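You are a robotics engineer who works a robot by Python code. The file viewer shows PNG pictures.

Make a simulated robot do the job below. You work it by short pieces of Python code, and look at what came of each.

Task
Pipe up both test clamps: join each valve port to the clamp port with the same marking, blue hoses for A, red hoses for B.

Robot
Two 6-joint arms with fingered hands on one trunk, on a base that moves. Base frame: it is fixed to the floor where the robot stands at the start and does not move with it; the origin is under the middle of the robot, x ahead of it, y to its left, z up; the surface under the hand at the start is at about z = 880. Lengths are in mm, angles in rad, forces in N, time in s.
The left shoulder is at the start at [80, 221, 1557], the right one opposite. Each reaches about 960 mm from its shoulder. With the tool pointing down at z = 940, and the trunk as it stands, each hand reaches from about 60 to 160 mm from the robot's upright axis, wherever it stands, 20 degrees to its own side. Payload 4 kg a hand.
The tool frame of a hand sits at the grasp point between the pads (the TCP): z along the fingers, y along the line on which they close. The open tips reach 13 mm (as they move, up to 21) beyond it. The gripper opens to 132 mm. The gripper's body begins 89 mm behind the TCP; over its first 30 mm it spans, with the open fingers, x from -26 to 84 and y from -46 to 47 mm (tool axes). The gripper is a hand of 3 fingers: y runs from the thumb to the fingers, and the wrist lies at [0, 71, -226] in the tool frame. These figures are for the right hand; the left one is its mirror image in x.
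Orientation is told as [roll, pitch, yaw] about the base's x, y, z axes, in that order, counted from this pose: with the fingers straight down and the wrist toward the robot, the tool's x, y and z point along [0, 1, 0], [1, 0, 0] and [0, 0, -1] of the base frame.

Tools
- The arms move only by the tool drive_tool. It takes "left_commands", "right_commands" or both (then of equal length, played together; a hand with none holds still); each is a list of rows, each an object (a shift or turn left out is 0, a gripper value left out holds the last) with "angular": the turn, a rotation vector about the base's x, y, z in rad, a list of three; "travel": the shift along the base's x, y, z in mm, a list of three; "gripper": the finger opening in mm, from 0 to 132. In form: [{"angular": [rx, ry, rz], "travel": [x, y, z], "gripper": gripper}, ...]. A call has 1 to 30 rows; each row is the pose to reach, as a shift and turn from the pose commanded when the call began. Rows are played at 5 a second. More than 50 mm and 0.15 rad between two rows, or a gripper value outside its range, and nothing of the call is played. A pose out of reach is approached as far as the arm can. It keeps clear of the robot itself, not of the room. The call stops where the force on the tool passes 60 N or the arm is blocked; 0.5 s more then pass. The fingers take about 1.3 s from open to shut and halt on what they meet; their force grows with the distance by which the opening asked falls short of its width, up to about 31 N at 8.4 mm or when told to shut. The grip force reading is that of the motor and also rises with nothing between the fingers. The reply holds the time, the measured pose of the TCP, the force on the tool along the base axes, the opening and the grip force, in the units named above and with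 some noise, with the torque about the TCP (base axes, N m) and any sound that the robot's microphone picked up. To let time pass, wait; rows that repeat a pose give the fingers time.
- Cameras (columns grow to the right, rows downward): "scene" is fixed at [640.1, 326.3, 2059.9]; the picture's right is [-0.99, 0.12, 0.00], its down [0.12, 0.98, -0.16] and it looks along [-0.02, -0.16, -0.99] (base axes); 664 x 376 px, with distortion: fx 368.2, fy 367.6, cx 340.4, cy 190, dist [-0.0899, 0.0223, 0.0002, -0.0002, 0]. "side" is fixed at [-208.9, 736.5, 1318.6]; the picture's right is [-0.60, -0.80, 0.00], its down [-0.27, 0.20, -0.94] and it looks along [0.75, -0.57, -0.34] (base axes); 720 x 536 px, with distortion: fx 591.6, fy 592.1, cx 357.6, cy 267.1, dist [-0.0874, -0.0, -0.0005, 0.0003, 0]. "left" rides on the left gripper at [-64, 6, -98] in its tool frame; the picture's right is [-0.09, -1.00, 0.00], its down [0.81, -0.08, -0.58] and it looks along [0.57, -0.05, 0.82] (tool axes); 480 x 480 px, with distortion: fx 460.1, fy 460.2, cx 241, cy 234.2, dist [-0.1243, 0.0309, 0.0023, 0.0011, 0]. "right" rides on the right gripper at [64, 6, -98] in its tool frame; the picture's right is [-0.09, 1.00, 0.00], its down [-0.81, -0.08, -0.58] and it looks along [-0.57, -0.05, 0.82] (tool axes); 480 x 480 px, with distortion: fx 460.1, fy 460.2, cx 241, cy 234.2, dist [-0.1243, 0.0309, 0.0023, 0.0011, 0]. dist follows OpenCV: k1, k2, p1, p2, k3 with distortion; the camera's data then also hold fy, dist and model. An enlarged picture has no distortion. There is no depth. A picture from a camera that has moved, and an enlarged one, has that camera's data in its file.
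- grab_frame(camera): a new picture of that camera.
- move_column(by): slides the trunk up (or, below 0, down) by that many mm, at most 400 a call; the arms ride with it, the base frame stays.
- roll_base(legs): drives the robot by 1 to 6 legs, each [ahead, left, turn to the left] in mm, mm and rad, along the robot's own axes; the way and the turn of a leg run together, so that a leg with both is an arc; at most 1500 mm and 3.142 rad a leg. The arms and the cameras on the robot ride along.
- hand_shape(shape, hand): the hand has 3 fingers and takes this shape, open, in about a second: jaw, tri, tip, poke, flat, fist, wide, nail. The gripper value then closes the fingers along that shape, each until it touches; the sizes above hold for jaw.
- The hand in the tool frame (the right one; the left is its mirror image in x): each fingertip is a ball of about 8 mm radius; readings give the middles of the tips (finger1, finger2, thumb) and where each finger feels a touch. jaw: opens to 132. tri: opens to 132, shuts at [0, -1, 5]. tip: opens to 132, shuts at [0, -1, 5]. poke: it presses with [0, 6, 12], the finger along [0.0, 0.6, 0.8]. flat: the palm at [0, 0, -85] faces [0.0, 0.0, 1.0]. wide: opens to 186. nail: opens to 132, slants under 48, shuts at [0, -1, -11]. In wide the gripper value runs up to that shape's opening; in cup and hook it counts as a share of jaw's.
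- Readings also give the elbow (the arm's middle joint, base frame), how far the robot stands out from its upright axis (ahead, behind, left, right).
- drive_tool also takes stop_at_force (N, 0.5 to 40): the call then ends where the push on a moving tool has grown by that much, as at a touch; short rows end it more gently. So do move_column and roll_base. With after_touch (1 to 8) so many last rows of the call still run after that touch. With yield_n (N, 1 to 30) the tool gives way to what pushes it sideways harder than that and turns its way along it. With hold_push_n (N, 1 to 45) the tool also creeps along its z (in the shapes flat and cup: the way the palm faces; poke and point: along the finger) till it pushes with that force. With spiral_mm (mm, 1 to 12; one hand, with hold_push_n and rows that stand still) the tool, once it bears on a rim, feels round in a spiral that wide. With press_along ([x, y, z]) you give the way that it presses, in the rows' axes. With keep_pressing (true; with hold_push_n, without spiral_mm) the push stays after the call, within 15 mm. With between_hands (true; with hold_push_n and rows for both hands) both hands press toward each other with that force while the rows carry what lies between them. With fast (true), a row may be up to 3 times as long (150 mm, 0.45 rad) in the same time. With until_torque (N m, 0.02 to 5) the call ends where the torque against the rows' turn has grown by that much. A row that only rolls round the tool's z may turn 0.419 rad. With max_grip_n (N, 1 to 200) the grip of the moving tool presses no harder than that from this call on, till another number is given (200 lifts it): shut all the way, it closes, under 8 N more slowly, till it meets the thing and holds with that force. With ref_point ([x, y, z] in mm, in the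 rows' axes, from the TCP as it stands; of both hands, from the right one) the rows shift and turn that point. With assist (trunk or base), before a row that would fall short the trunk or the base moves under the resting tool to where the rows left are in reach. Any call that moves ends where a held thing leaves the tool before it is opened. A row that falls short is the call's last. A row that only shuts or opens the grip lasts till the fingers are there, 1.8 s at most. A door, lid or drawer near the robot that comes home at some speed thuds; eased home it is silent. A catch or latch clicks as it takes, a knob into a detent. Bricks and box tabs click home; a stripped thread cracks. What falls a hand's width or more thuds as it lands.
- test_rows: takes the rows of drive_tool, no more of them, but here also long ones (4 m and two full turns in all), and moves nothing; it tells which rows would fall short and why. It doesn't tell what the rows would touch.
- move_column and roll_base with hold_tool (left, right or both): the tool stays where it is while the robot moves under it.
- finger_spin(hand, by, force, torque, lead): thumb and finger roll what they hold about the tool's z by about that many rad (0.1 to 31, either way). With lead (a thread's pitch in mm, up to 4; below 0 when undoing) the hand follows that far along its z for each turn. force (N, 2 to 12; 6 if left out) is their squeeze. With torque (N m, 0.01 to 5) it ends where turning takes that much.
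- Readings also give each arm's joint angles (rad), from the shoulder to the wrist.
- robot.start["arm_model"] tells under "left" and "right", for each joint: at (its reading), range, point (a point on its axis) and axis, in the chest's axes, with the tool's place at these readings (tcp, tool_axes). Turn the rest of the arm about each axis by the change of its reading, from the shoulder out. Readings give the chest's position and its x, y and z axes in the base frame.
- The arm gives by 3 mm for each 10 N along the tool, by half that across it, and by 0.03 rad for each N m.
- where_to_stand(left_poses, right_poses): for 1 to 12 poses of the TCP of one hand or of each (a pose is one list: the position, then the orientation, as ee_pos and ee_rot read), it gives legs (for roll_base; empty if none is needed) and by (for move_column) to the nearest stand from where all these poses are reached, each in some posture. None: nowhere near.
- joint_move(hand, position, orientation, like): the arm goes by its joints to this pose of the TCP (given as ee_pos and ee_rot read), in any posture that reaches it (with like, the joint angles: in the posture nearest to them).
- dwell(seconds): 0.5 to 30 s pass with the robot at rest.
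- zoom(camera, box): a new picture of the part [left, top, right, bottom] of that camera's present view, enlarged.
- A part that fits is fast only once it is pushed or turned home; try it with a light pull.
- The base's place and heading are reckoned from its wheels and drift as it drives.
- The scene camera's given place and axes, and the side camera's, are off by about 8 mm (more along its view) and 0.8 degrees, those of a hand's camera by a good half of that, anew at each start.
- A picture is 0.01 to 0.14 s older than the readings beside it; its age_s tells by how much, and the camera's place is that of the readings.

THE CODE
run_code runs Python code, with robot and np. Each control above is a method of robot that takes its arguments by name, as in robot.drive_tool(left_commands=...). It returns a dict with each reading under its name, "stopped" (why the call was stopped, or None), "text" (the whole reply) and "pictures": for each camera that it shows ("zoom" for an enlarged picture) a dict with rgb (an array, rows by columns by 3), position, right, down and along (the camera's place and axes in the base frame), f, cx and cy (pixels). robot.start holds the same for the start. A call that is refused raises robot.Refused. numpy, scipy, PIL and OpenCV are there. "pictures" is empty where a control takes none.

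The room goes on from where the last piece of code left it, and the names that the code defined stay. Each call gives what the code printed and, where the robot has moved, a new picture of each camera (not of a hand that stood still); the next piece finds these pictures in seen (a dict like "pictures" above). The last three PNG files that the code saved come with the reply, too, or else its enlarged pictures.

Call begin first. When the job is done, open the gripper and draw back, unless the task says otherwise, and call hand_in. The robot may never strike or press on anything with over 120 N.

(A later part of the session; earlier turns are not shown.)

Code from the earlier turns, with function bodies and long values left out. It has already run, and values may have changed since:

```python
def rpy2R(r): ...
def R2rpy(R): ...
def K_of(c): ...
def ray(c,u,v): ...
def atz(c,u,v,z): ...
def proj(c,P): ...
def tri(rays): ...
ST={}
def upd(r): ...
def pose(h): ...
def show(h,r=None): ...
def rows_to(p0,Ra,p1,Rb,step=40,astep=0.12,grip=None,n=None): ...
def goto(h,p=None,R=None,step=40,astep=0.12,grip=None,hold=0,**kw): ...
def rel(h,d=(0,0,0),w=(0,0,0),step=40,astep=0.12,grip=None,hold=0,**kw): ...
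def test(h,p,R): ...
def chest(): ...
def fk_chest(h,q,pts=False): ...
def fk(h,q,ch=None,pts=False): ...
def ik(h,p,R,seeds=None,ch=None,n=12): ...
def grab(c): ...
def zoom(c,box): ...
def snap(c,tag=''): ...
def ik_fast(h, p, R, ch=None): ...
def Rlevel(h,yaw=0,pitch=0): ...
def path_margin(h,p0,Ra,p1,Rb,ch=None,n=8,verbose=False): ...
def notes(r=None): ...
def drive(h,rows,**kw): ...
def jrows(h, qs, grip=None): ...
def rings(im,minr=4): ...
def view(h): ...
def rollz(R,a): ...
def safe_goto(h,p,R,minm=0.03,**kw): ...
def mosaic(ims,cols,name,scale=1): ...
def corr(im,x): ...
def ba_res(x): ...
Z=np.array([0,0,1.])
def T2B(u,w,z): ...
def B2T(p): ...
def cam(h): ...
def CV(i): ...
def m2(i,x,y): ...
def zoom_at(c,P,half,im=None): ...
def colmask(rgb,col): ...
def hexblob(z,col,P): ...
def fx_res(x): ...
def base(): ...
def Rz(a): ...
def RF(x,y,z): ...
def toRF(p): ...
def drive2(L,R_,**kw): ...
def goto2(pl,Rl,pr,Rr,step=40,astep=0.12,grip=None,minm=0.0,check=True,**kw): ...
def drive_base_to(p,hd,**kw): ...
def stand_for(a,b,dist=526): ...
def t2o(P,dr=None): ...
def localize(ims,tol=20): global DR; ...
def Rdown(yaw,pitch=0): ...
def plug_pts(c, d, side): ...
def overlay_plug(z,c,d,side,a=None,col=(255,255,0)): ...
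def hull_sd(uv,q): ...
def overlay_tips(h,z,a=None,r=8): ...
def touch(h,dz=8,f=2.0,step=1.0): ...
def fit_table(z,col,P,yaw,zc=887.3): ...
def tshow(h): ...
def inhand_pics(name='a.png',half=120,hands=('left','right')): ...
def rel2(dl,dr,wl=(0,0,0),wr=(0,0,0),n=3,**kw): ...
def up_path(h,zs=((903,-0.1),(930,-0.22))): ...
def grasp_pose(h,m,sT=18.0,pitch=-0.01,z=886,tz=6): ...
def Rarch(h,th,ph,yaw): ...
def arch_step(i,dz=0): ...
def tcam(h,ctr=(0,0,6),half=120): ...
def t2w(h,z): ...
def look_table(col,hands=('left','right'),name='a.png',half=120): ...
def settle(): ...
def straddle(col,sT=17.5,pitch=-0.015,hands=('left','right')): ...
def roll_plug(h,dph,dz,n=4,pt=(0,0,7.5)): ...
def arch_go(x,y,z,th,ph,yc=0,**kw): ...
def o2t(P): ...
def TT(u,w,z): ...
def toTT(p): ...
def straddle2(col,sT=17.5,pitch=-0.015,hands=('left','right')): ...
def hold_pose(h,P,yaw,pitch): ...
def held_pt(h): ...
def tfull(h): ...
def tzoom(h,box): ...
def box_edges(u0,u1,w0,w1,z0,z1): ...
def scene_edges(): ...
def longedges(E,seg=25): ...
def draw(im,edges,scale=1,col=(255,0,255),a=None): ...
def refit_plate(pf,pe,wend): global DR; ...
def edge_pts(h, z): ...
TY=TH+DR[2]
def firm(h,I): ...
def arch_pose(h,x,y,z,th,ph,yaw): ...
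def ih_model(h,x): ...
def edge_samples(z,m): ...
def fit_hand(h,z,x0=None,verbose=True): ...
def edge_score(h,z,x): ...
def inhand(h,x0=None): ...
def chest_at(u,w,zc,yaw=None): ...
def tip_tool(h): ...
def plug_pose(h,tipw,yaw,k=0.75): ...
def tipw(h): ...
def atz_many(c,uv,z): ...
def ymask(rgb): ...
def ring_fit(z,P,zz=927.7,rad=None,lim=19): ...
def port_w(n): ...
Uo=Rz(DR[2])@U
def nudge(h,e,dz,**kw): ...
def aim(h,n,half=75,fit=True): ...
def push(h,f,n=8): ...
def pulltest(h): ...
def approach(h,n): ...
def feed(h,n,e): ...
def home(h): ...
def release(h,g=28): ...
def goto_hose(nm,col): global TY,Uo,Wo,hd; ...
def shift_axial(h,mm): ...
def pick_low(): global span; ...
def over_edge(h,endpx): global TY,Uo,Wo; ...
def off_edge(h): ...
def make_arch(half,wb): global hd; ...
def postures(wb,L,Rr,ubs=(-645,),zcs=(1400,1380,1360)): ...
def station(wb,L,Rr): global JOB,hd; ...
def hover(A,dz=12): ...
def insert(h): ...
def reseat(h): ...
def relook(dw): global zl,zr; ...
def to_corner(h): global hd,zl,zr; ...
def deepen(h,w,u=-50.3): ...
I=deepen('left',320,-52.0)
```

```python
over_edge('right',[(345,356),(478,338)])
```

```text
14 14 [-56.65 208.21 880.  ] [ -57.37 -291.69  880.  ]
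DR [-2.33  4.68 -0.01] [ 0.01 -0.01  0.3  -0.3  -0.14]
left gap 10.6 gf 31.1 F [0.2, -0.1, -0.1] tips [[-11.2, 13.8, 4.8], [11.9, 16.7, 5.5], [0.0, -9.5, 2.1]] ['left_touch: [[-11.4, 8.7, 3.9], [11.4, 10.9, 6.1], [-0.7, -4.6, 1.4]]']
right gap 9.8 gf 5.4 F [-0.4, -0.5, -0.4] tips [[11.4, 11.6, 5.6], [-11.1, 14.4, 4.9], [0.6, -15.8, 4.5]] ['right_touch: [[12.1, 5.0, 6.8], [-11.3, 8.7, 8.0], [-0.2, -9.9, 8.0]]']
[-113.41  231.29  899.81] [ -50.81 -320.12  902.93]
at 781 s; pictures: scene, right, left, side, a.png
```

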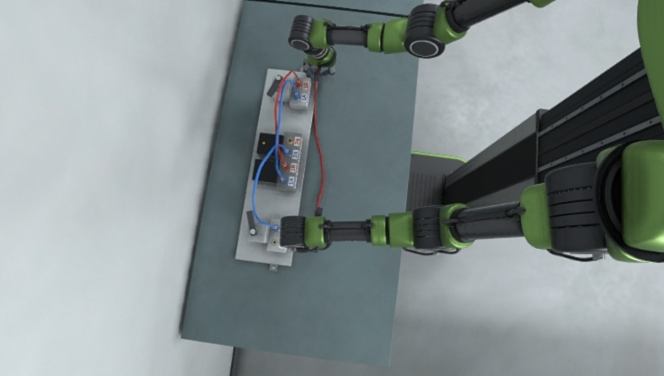

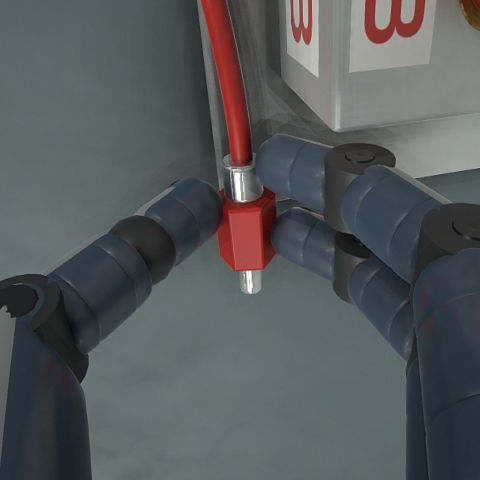

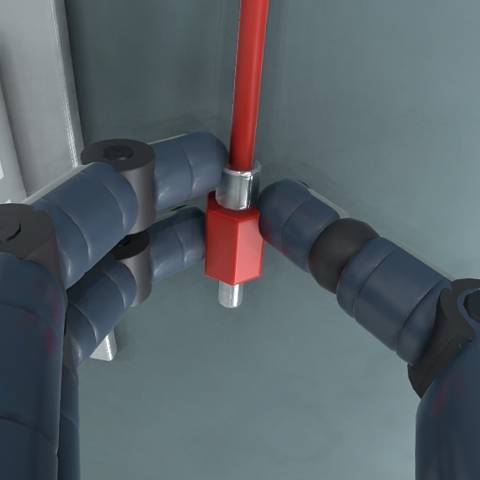

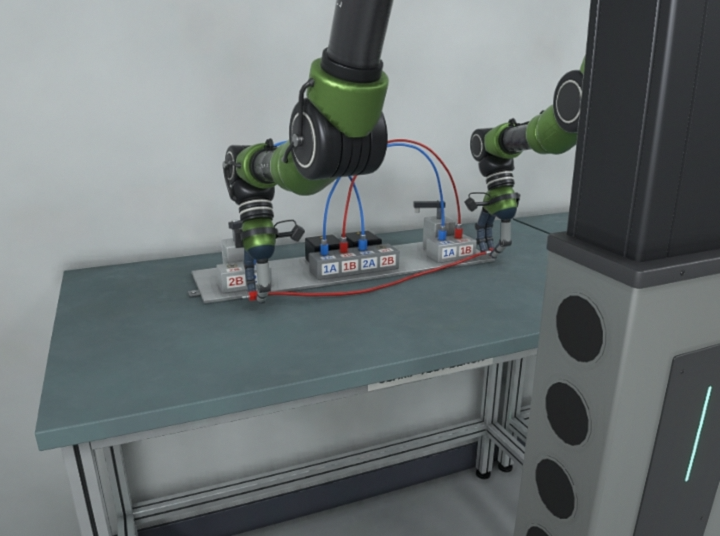

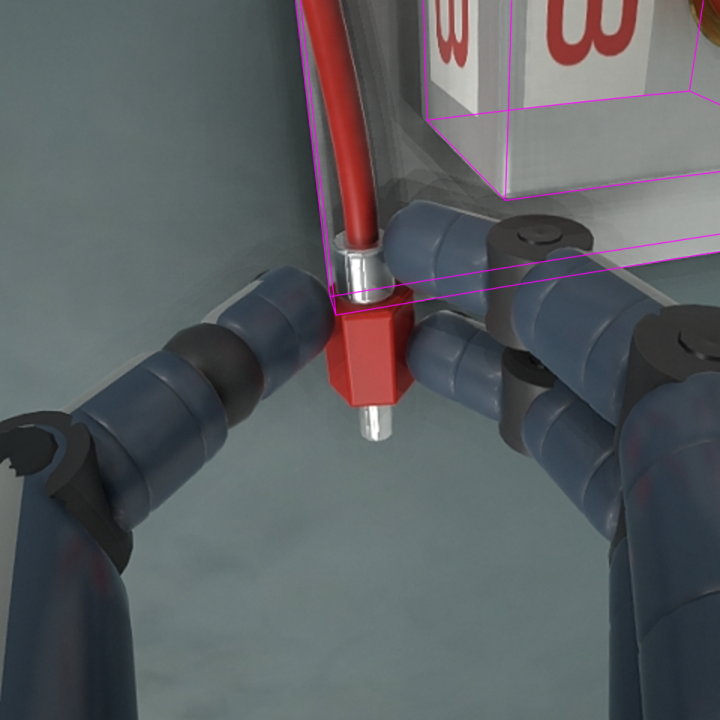

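```python
I=deepen('right',-320.5); mosaic(I,2,'a.png')
```

```text
> stopped in row 6 (right hand): the force on the tool changed by as much as was asked; the commanded pose now lies on the row's line, as far along as the tool got
STOPPED stopped in row 6 (right hand): the force on the tool changed by as much as was asked; the commanded pose now lies on the row's line, as far along as the tool got
right pos [ 628.4 -276.6  904.8] rot [0.001, -0.19, -0.262] F [-0.5, -0.2, 1.7] T [-0.02, -0.04, 0.02] gap 8.5 gf 4.7 stopped None
right gap 8.5 gf 4.7 F [-0.5, -0.2, 1.7] tips [[12.7, 11.3, 5.6], [-11.1, 14.4, 4.9], [0.5, -14.9, 5.0]] ['right_touch: [[11.9, 4.7, 7.3], [-10.7, 7.7, 8.0], [-0.1, -8.8, 7.4]]']
[ -50.97 -320.68  897.43]
904.0 right gap 9.9 gf 3.3 F [0.8, -0.1, 4.3] tips [[11.3, 12.3, 5.1], [-12.0, 15.0, 4.5], [-0.3, -15.4, 4.6]] ['right_touch: [[12.9, 5.1, 7.0], [-11.7, 9.3, 8.0], [0.2, -9.3, 8.1]]']
903.6 right gap 10.0 gf 3.1 F [-0.5, 0.5, 6.5] tips [[11.3, 12.3, 5.1], [-12.0, 15.0, 4.5], [0.3, -15.0, 3.6]] ['right_touch: [[12.1, 6.2, 7.5], [-11.4, 9.3, 7.6], [0.3, -9.3, 6.9]]']
904.3 right gap 10.1 gf 3.2 F [-0.5, 1.0, 7.3] tips [[11.3, 12.3, 5.1], [-12.0, 15.0, 4.5], [0.3, -15.0, 3.6]] ['right_touch: [[11.6, 6.1, 7.6], [-10.3, 9.2, 7.8], [-0.6, -9.1, 7.1]]']
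903.3 right gap 10.6 gf 2.8 F [-0.2, -0.1, 8.1] tips [[11.3, 12.3, 5.1], [-12.0, 15.0, 4.5], [0.7, -13.5, 3.9]] ['right_touch: [[12.3, 5.5, 6.7], [-11.1, 10.2, 7.7], [-0.1, -8.0, 6.0]]']
901.1 right gap 10.6 gf 2.7 F [1.3, 0.5, 7.0] tips [[11.2, 12.8, 5.8], [-11.8, 16.1, 5.2], [-0.4, -15.1, 4.5]] ['right_touch: [[11.9, 5.9, 5.7], [-11.9, 10.1, 6.9], [-0.2, -7.5, 4.1]]']
900.0 right gap 10.9 gf 3.0 F [1.3, 0.5, 9.0] tips [[12.2, 11.9, 4.4], [-11.6, 15.4, 5.4], [-0.4, -15.1, 4.5]] ['right_touch: [[10.5, 7.7, 9.2], [-12.0, 9.5, 6.4], [-0.1, -8.0, 2.0]]']
at 792 s; pictures: scene, right, side, a.png
```

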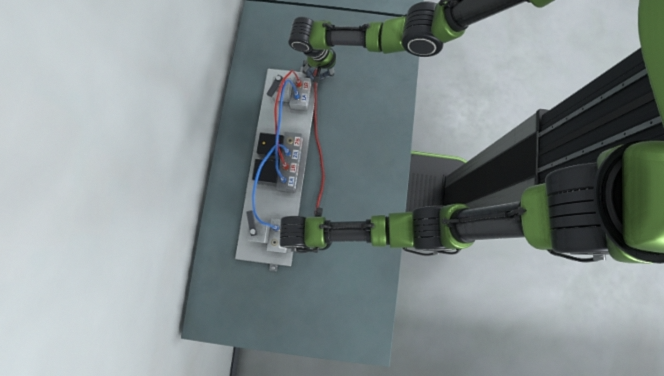

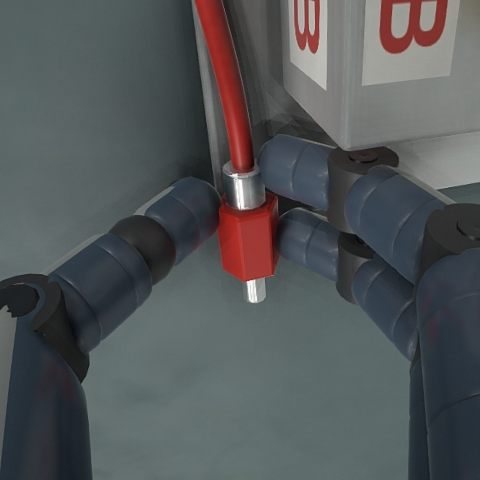

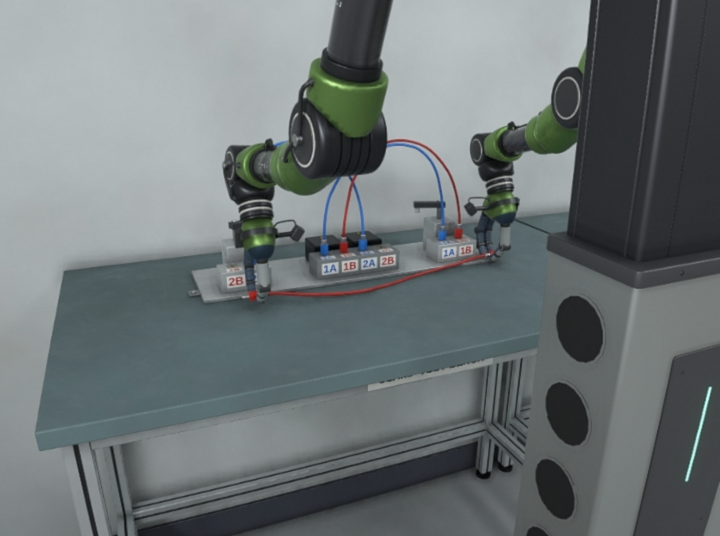

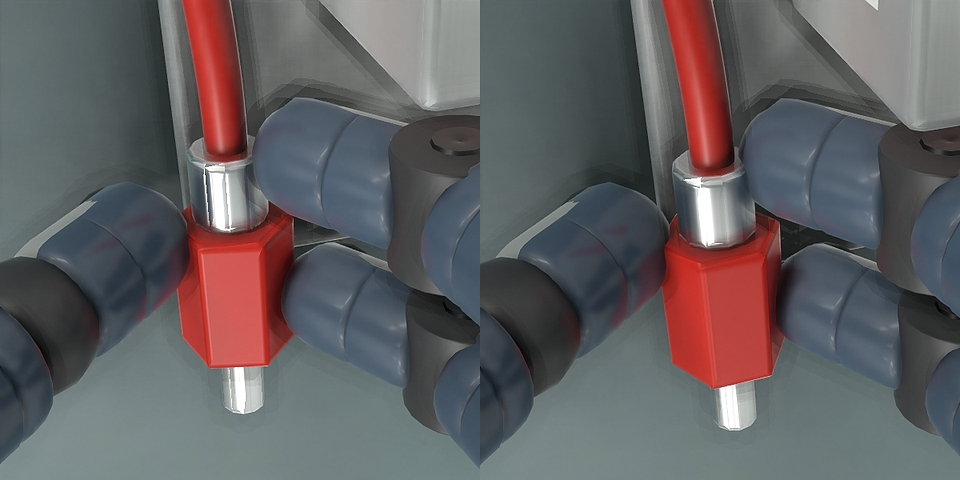

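```python
firm('right',I)
if ST['right_grip_force']>25 and ST['right_finger_gap']>9:
    off_edge('right'); print(make_arch(165,30))
    for wb in (98,): postures(wb,(263,-0.3),(-66,0.3),zcs=(1383,))
```

```text
right gap 12.4 gf 30.4 F [1.3, 0.6, 3.7] tips [[11.7, 12.9, 4.8], [-11.6, 15.4, 5.4], [-0.2, -11.1, 0.8]] ['right_touch: [[10.9, 8.2, 5.6], [-11.5, 9.5, 5.8], [-0.1, -6.8, 1.6]]']
right pos [ 629.4 -277.5  908. ] rot [0.001, -0.188, -0.262] F [-0.4, 0.2, -0.2] T [0.01, -0.02, -0.01] gap 12.3 gf 30.9 stopped None
right gap 12.3 gf 30.9 F [-0.4, 0.2, -0.2] tips [[11.7, 12.9, 4.8], [-11.6, 15.4, 5.4], [-0.2, -11.1, 0.8]] ['right_touch: [[10.6, 6.9, 5.0], [-12.2, 9.3, 4.6], [0.2, -5.8, 2.3]]']
left gap 10.6 gf 30.9 F [-0.7, -0.6, -0.9] tips [[-11.2, 13.8, 4.8], [11.9, 16.7, 5.5], [0.0, -9.5, 2.1]] ['left_touch: [[-11.9, 9.8, 4.3], [10.8, 11.0, 5.8], [0.1, -4.9, 1.6]]']
right gap 12.3 gf 30.3 F [0.4, -0.3, 0.1] tips [[11.7, 12.9, 4.8], [-11.6, 15.4, 5.4], [-0.2, -11.1, 0.8]] ['right_touch: [[11.1, 6.2, 4.3], [-12.3, 10.1, 5.8], [0.5, -6.6, 1.8]]']
base [93.1, 228.8, -0.26] None
[517.57 288.35 905.8 ] [ 511.65 -263.94  908.7 ]
(930, 0.1) 10.6 12.3 31.4 31.5
(965, 0.3) 10.6 12.3 31.1 31.7
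(1000, 0.6) 10.6 12.4 30.3 30.5
(1030, 0.95) 10.8 12.4 31.2 30.5
(1040, 1.3) 10.8 12.4 31.0 31.2
(1040, 1.5707963267948966) 10.8 12.4 31.4 30.7
left [6.13 3.19 2.39] tilt y,z deg [-1.5   1.89] spin -0.2 score 0.9
right [-6.24  1.57  1.96] tilt y,z deg [0.37 1.95] spin 1.8 score 0.91
True
-645 1383 [([0.21, -0.01, 1.54, 1.56, -1.21, -0.01], [-198.0, 397.0, 957.0]), ([0.21, -0.01, 1.54, 1.56, -1.2, -0.01], [-197.0, -200.0, 957.0])]
at 813 s; pictures: scene, right, left, side, a.png
```

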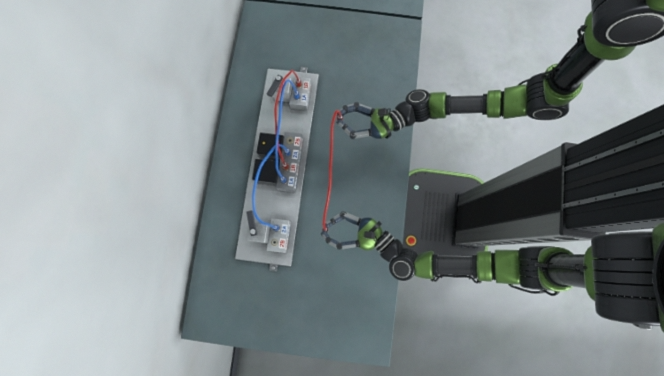

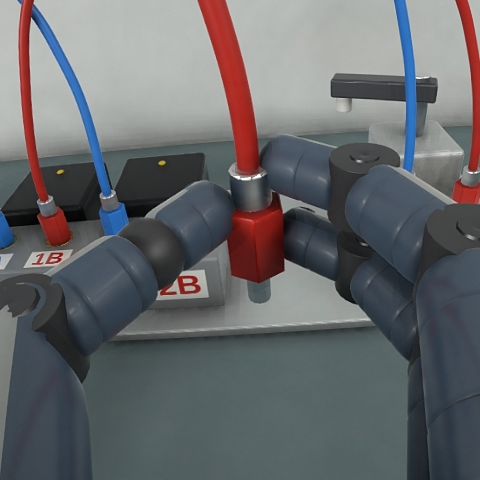

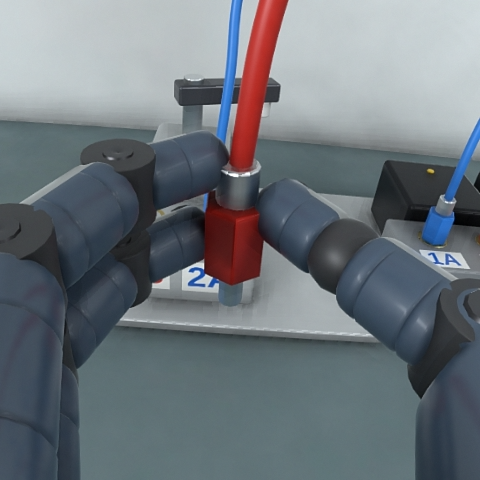

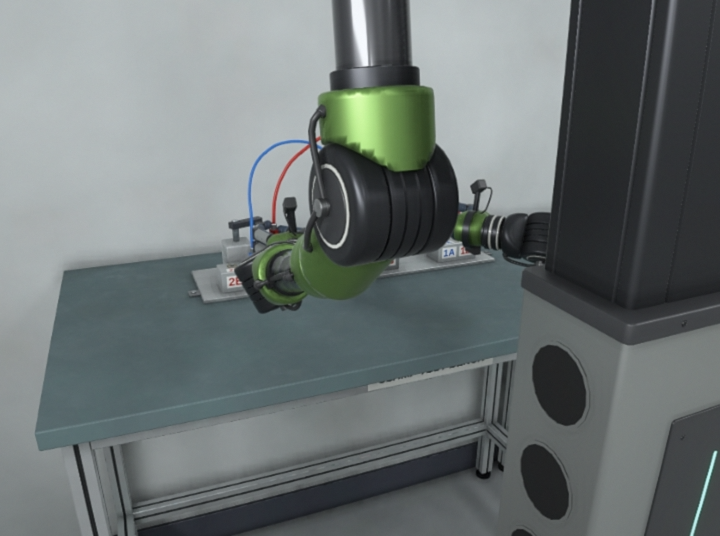

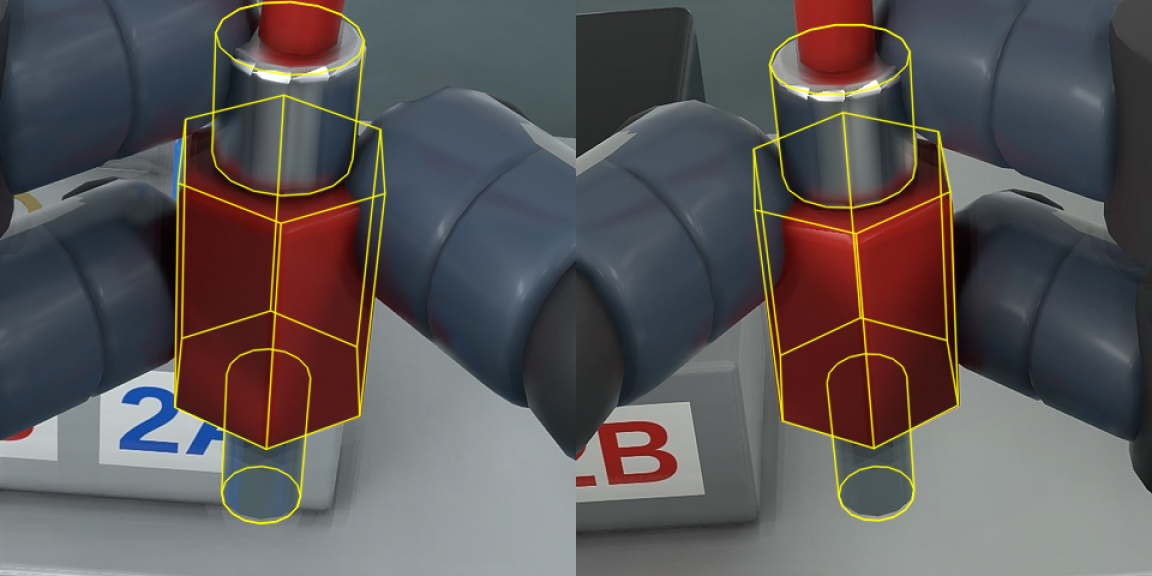

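```python
A=station(98,('c2B',-0.3),('v2B',0.3))
show('left');show('right')
```

```text
base [164.0, 284.8, -0.267] None
None [166.9, 287.2, 1382.9]
left [5.87 3.15 2.04] tilt y,z deg [-1.35  2.37] spin 0.8 score 0.86
left c2B ring [ -5.21 261.18 933.62] scale 1.01 q 0.8 err u,w,z [ 42.51 -16.04 -38.86]
right [-6.07  1.57  1.71] tilt y,z deg [0.32 2.28] spin 2.2 score 0.92
right v2B ring [ -4.44 -68.92 932.49] scale 1.001 q 0.8 err u,w,z [ 43.51  10.21 -38.09]
left pos [ 785.6  297.6 1003.3] rot [-1.548, -0.028, 1.007] F [0.0, -0.3, -1.3] T [0.0, 0.01, -0.01] gap 10.8 gf 30.8 stopped None
right pos [ 694.   -43.1 1001.7] rot [1.544, 0.004, -1.538] F [-0.1, 0.1, -1.1] T [-0.02, 0.02, 0.01] gap 12.5 gf 30.7 stopped None
at 823 s; pictures: scene, right, left, side, a.png
```

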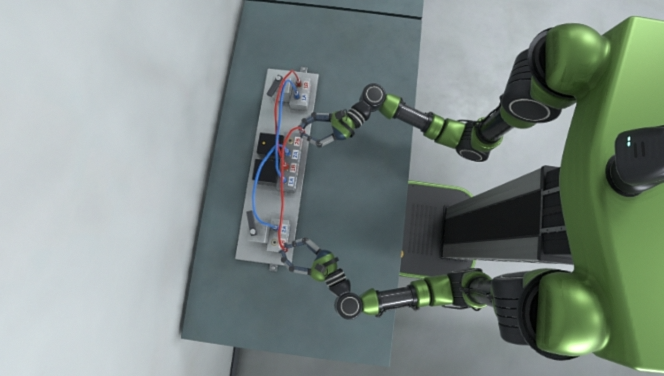

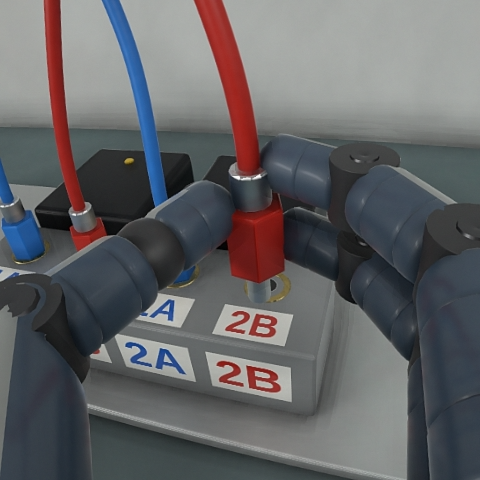

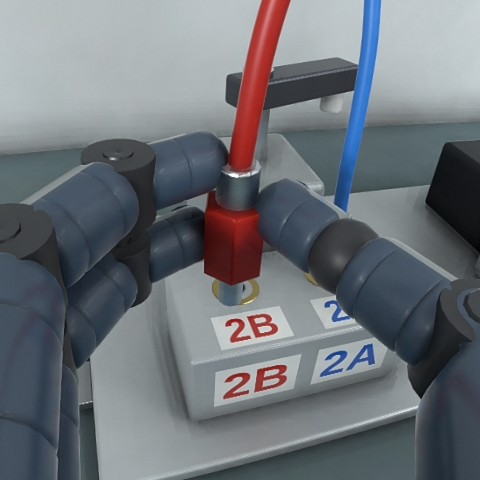

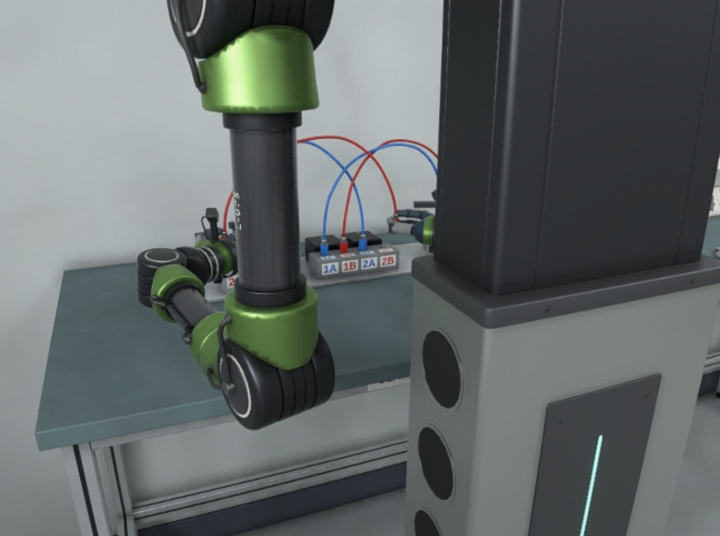

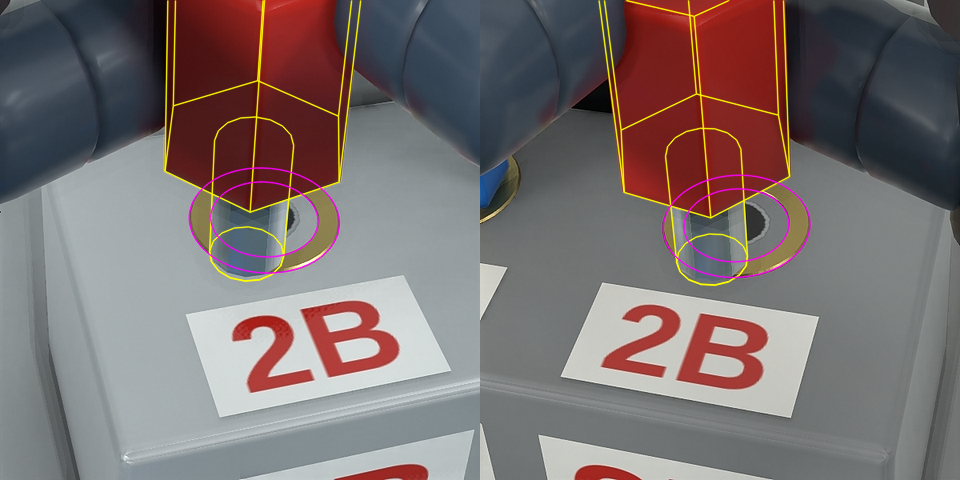

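```python
A=hover(A,10)
```

```text
left pos [822.  268.1 973.9] rot [-1.541, -0.024, 0.999] F [0.2, -0.2, -1.6] T [0.03, -0.01, -0.03] gap 10.8 gf 30.4 stopped None
right pos [738.9 -44.7 972.7] rot [1.537, 0.012, -1.531] F [-0.6, -0.3, 0.5] T [0.0, 0.04, -0.01] gap 12.5 gf 31.1 stopped None
left [6.27 3.16 2.5 ] tilt y,z deg [-1.45  2.43] spin 0.7 score 0.88
left c2B ring [ -4.7  259.1  932.53] scale 1.011 q 0.96 err u,w,z [ -0.06   1.06 -10.11]
right [-6.42  1.64  2.11] tilt y,z deg [0.07 2.3 ] spin 1.8 score 0.92
right v2B ring [ -3.91 -68.07 933.98] scale 1.023 q 0.81 err u,w,z [ 0.21  0.49 -7.22]
at 827 s; pictures: scene, right, left, side, a.png
```

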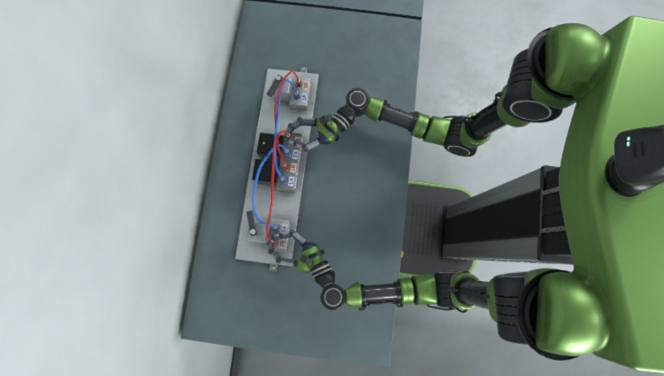

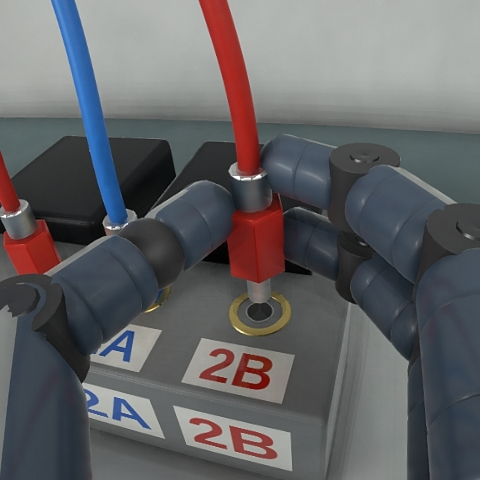

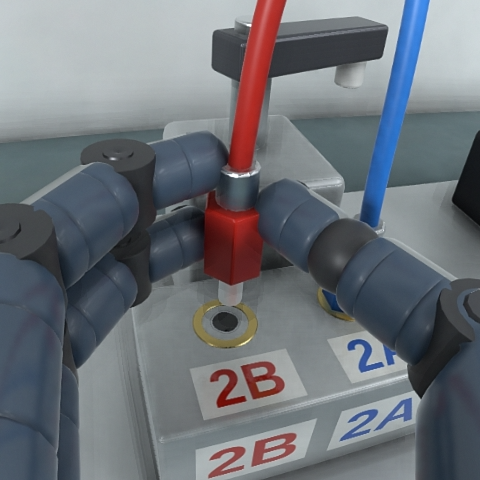

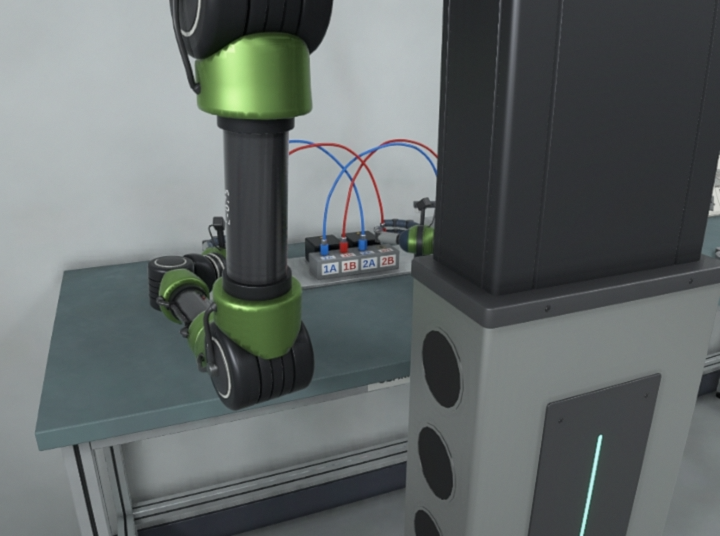

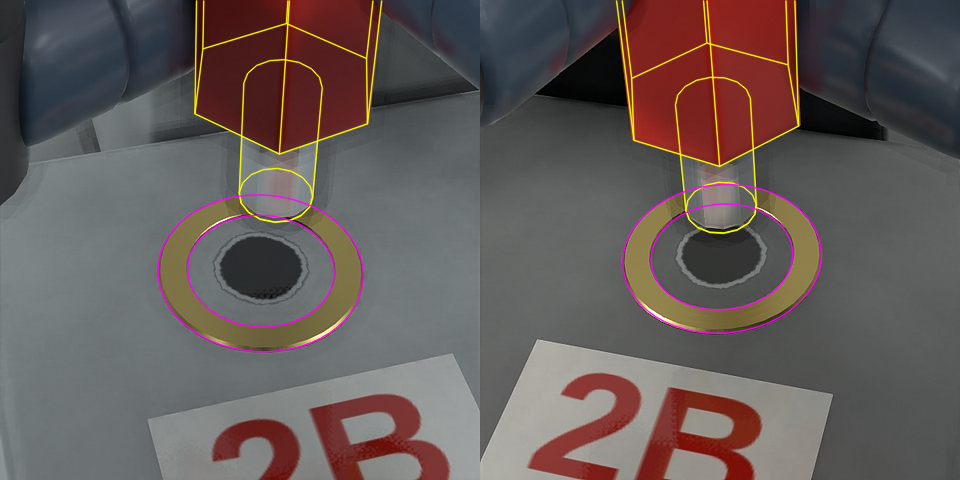

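```python
if insert('left'): reseat('left')
```

```text
left [6.21 3.16 2.44] tilt y,z deg [-1.44  2.46] spin 0.7 score 0.89
left c2B ring [ -4.7  259.1  932.52] scale 1.011 q 0.96 err u,w,z [ -0.01   1.05 -10.18]
left [6.1  3.12 2.3 ] tilt y,z deg [-1.28  2.55] spin 1.1 score 0.91
left c2B ring [ -3.34 259.93 932.37] scale 1.011 q 0.92 err u,w,z [ 1.44 -0.14 -5.14]
left [6.12 3.12 2.32] tilt y,z deg [-1.3   2.58] spin 1.1 score 0.9
left c2B ring [ -3.91 261.26 933.27] scale 1.02 q 0.95 err u,w,z [-0.44 -0.18 -5.53]
  > stopped in row 13 (left hand): the force on the tool changed by as much as was asked; the commanded pose now lies on the row's line, as far along as the tool got
STOPPED stopped in row 13 (left hand): the force on the tool changed by as much as was asked; the commanded pose now lies on the row's line, as far along as the tool got
left pos [822.8 269.8 958.4] rot [-1.541, -0.024, 1.0] F [0.8, 0.8, -0.4] T [0.0, -0.04, 0.02] gap 10.8 gf 31.4 stopped None
left c2B ring [ -4.8  260.11 931.52] scale 1.007 q 0.82 err u,w,z [-0.38  0.16  4.22]
8 N: z 955.4 F [-1.5, 0.8, 7.6] T [-0.02, -0.01, 0.01] [0.16, 0.36, 5.0] ['left_touch: [[-12.2, 9.0, 3.5], [10.9, 10.8, 6.0], [0.3, -5.6, 2.2]]'] None
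  > heard: snap
17 N: z 949.9 F [-1.1, 1.0, 15.3] T [-0.01, -0.07, 0.01] [-0.94, 1.01, 11.07] ['left_touch: [[-12.2, 9.0, 3.1], [10.8, 11.7, 5.9], [-0.3, -4.1, 2.2]]'] None
pull: z 949.9 950.1 950.4 F [-0.2, 0.9, -6.4] None
relaxed 950.1 [-1.3, 1.1, 3.6]
done True
16 N: z 948.9 F [-1.2, 0.1, 16.0] T [0.02, -0.05, 0.01] [-1.36, 0.45, 12.28] ['left_touch: [[-12.0, 9.3, 3.9], [11.3, 10.9, 5.9], [0.0, -4.6, 1.8]]'] None
reseated 950.5 [0.1, 0.2, 1.8]
at 844 s; pictures: scene, left, side, a.png
```

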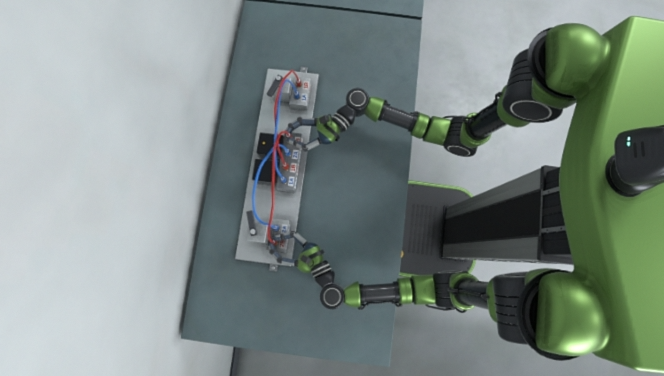

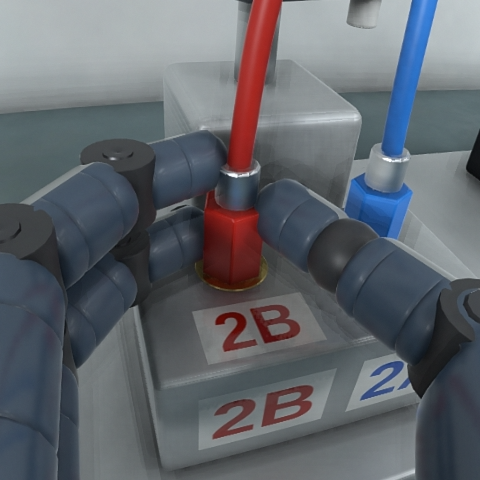

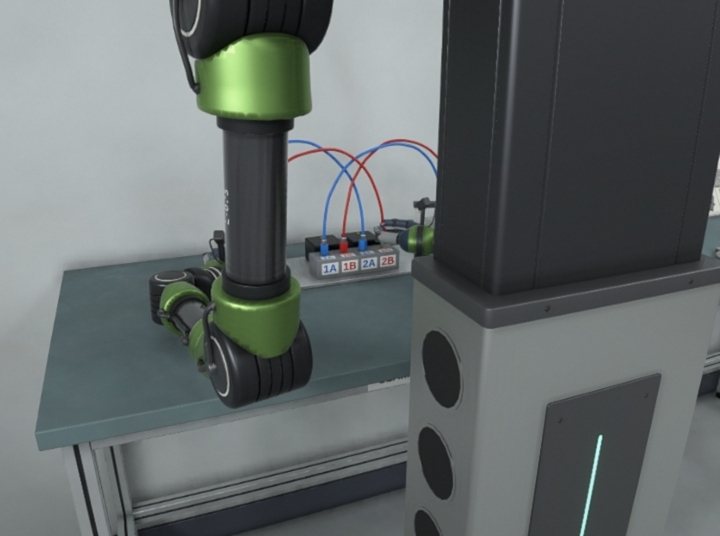

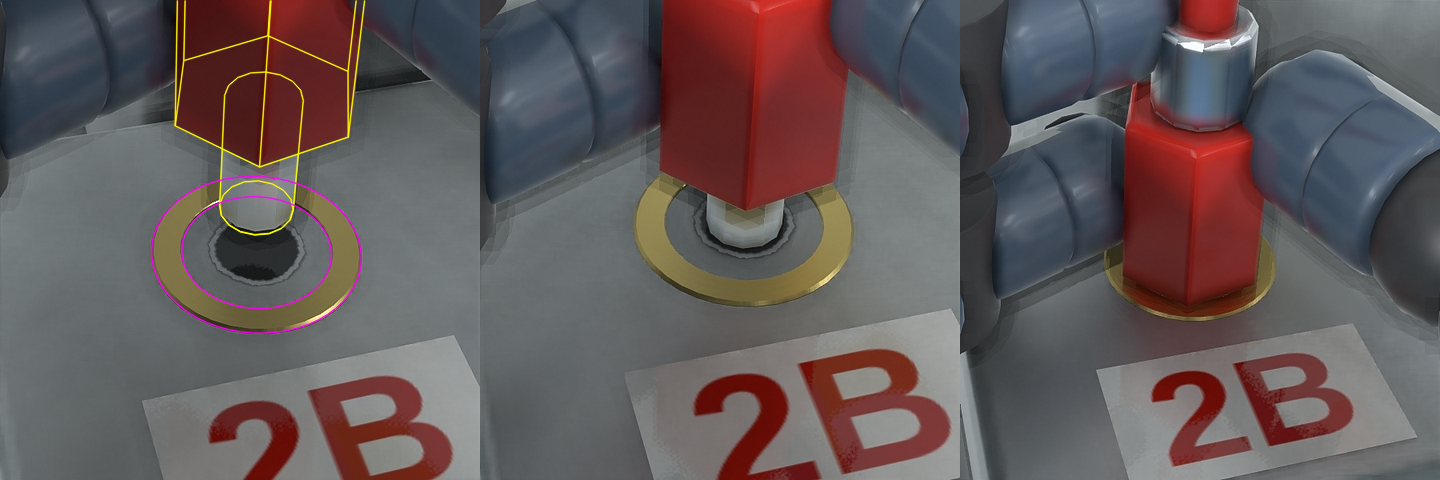

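```python
if insert('right'): reseat('right')
```

```text
right [-6.43  1.64  2.12] tilt y,z deg [0.08 2.34] spin 1.7 score 0.93
right v2B ring [ -4.59 -67.6  932.84] scale 1.013 q 0.88 err u,w,z [ 0.13  0.52 -7.44]
right [-6.42  1.64  2.11] tilt y,z deg [0.08 2.34] spin 1.8 score 0.92
right v2B ring [ -4.09 -68.07 933.44] scale 1.019 q 0.79 err u,w,z [ 0.81 -0.22 -5.16]
right [-6.39  1.63  2.08] tilt y,z deg [0.1  2.39] spin 1.9 score 0.92
right v2B ring [ -5.14 -68.6  932.77] scale 1.013 q 0.79 err u,w,z [ 0.03 -0.16 -4.56]
  > stopped in row 13 (right hand): the force on the tool changed by as much as was asked; the commanded pose now lies on the row's line, as far along as the tool got
STOPPED stopped in row 13 (right hand): the force on the tool changed by as much as was asked; the commanded pose now lies on the row's line, as far along as the tool got
right pos [739.9 -44.9 960.6] rot [1.537, 0.012, -1.531] F [-0.5, 0.0, -2.0] T [0.0, 0.02, 0.02] gap 12.5 gf 31.3 stopped None
right v2B ring [ -3.68 -68.48 933.93] scale 1.029 q 0.72 err u,w,z [-0.59  0.02  4.8 ]
8 N: z 956.1 F [-0.1, 1.4, 7.4] T [0.01, 0.01, 0.02] [-0.13, 1.01, 4.36] ['right_touch: [[12.4, 8.7, 4.0], [-11.2, 9.5, 4.1], [-0.3, -6.1, 1.8]]'] None
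  > heard: snap
17 N: z 950.2 F [-1.3, 3.1, 13.8] T [0.0, 0.0, 0.01] [-1.12, 1.74, 10.93] ['right_touch: [[12.3, 6.9, 3.3], [-12.5, 10.0, 5.2], [-0.1, -6.0, 1.2]]'] None
pull: z 950.2 950.7 952.1 F [-0.9, 2.1, -5.1] None
relaxed 951.7 [-0.9, 1.4, 3.2]
done True
16 N: z 951.3 F [-1.4, 2.1, 15.6] T [-0.02, -0.03, 0.01] [-1.68, 2.65, 10.77] ['right_touch: [[12.9, 7.1, 3.5], [-12.0, 9.8, 5.8], [-0.3, -6.4, 2.1]]'] None
reseated 950.1 [-1.1, 2.9, 1.3]
at 860 s; pictures: scene, right, side, a.png
```

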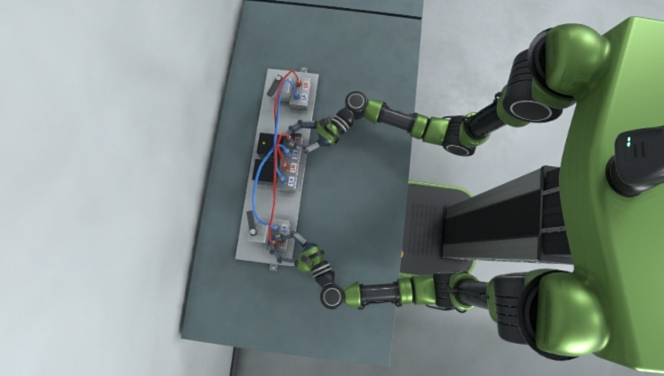

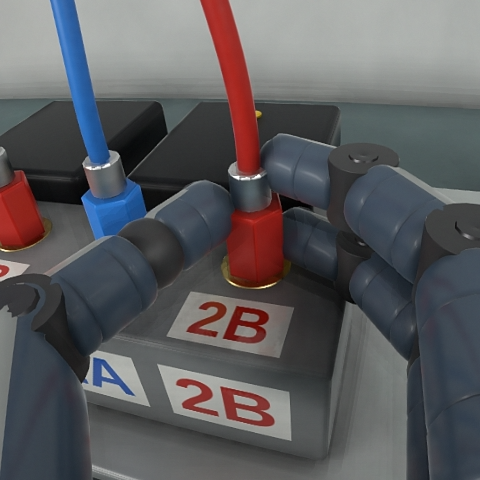

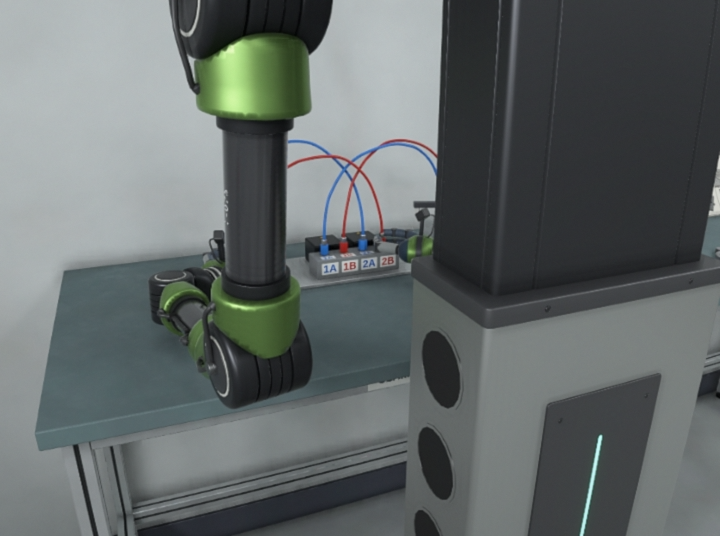

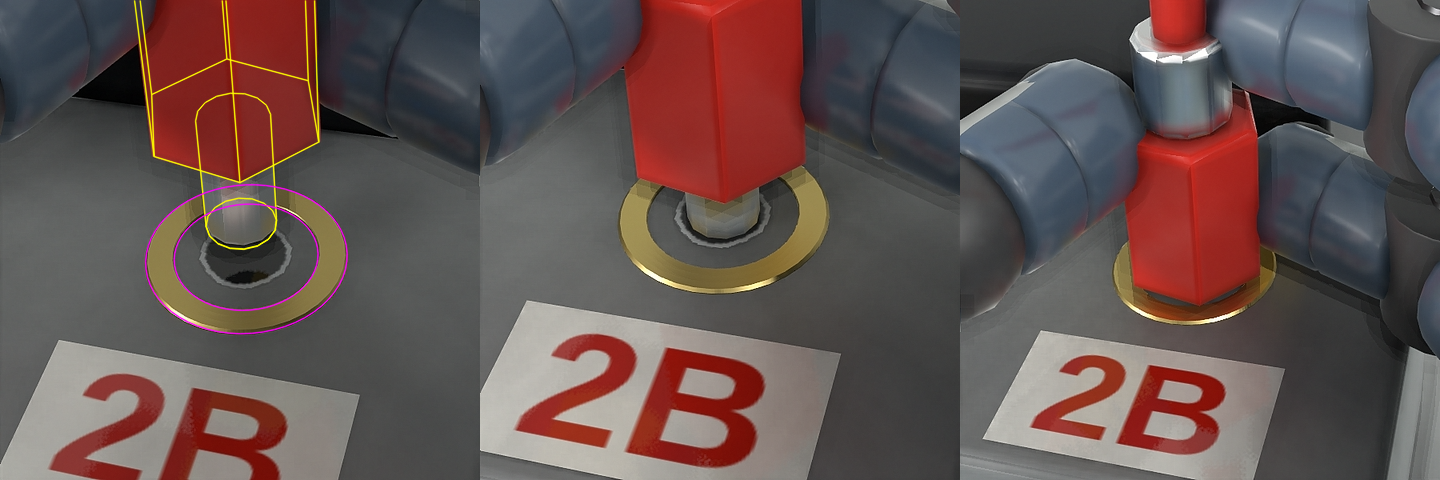

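```python
release('left',26); release('right',26)
rel2(-Uo*40+Z*10,-Uo*40+Z*10,n=4); 
for h in ('left','right'): drive(h,[{'gripper':120}]*5)
settle()
def portpic(h,n,half=70):
    p,R=pose(h); return tcam(h,R.T@(port_w(n)+Z*12-p),half)['rgb']
mosaic([portpic('left','c2B'),portpic('left','c2A'),portpic('right','v2A'),portpic('right','v2B')],4,'a.png',0.8)
```

```text
left pos [756.9 311.8 977.9] rot [-1.539, -0.023, 0.997] F [0.3, -0.2, -0.3] T [0.04, 0.04, -0.03] gap 26.7 gf 0.1 stopped None
right pos [659.3 -47.4 977.1] rot [1.536, 0.011, -1.53] F [0.4, 0.2, -0.3] T [-0.01, 0.03, -0.01] gap 26.2 gf 0.1 stopped None
at 879 s; pictures: scene, right, left, side, a.png
```

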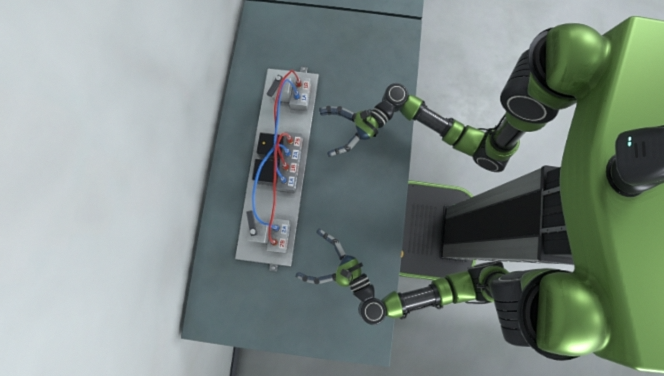

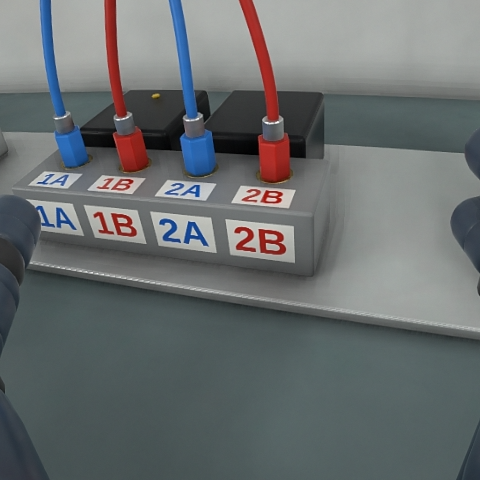

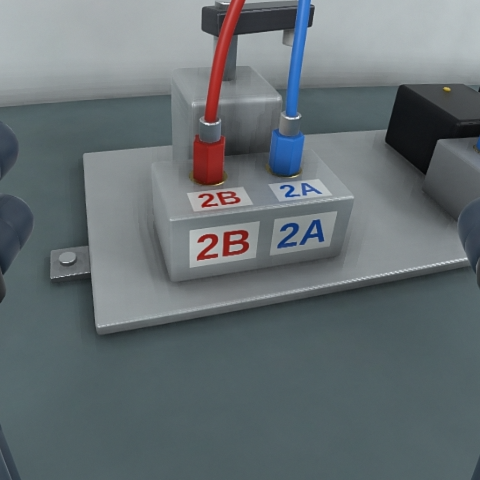

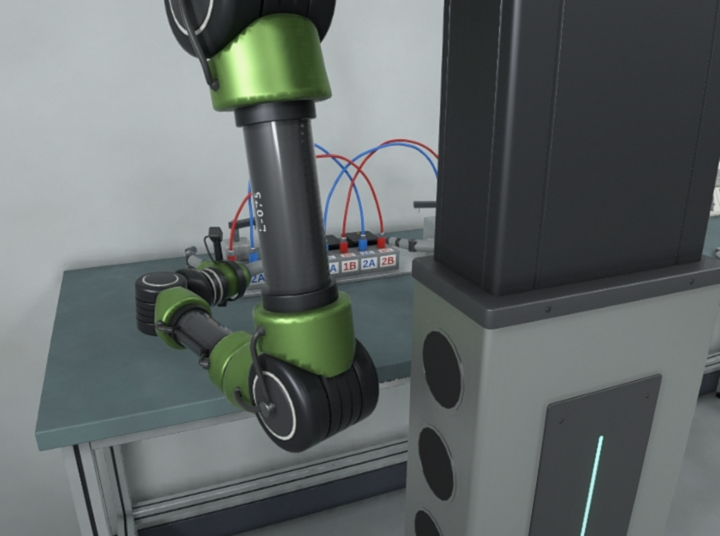

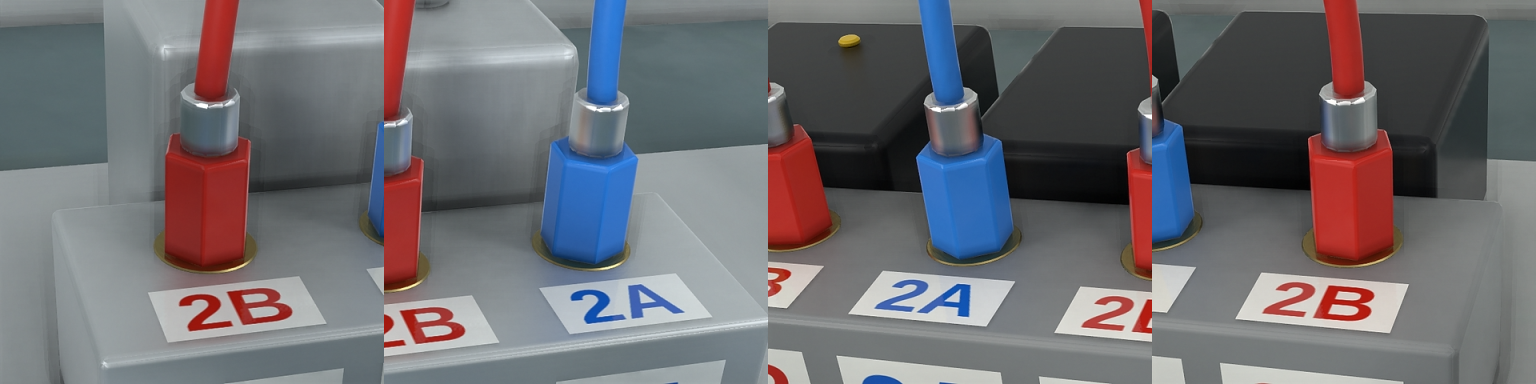

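```python
rel2(Z*25,Z*25,n=3)
drive_base_to(TT(-680,98,0),base()[1],stop_at_force=10)
drive_base_to(TT(-680,-95,0),base()[1],stop_at_force=10); settle()
mosaic([portpic('left','v1A',55),portpic('left','v1B',55),portpic('right','c1A',55),portpic('right','c1B',55)],4,'a.png',0.8)
```

```text
base [131.2, 293.3, -0.267] None
base [84.1, 102.8, -0.267] None
at 887 s; pictures: scene, right, left, side, a.png
```

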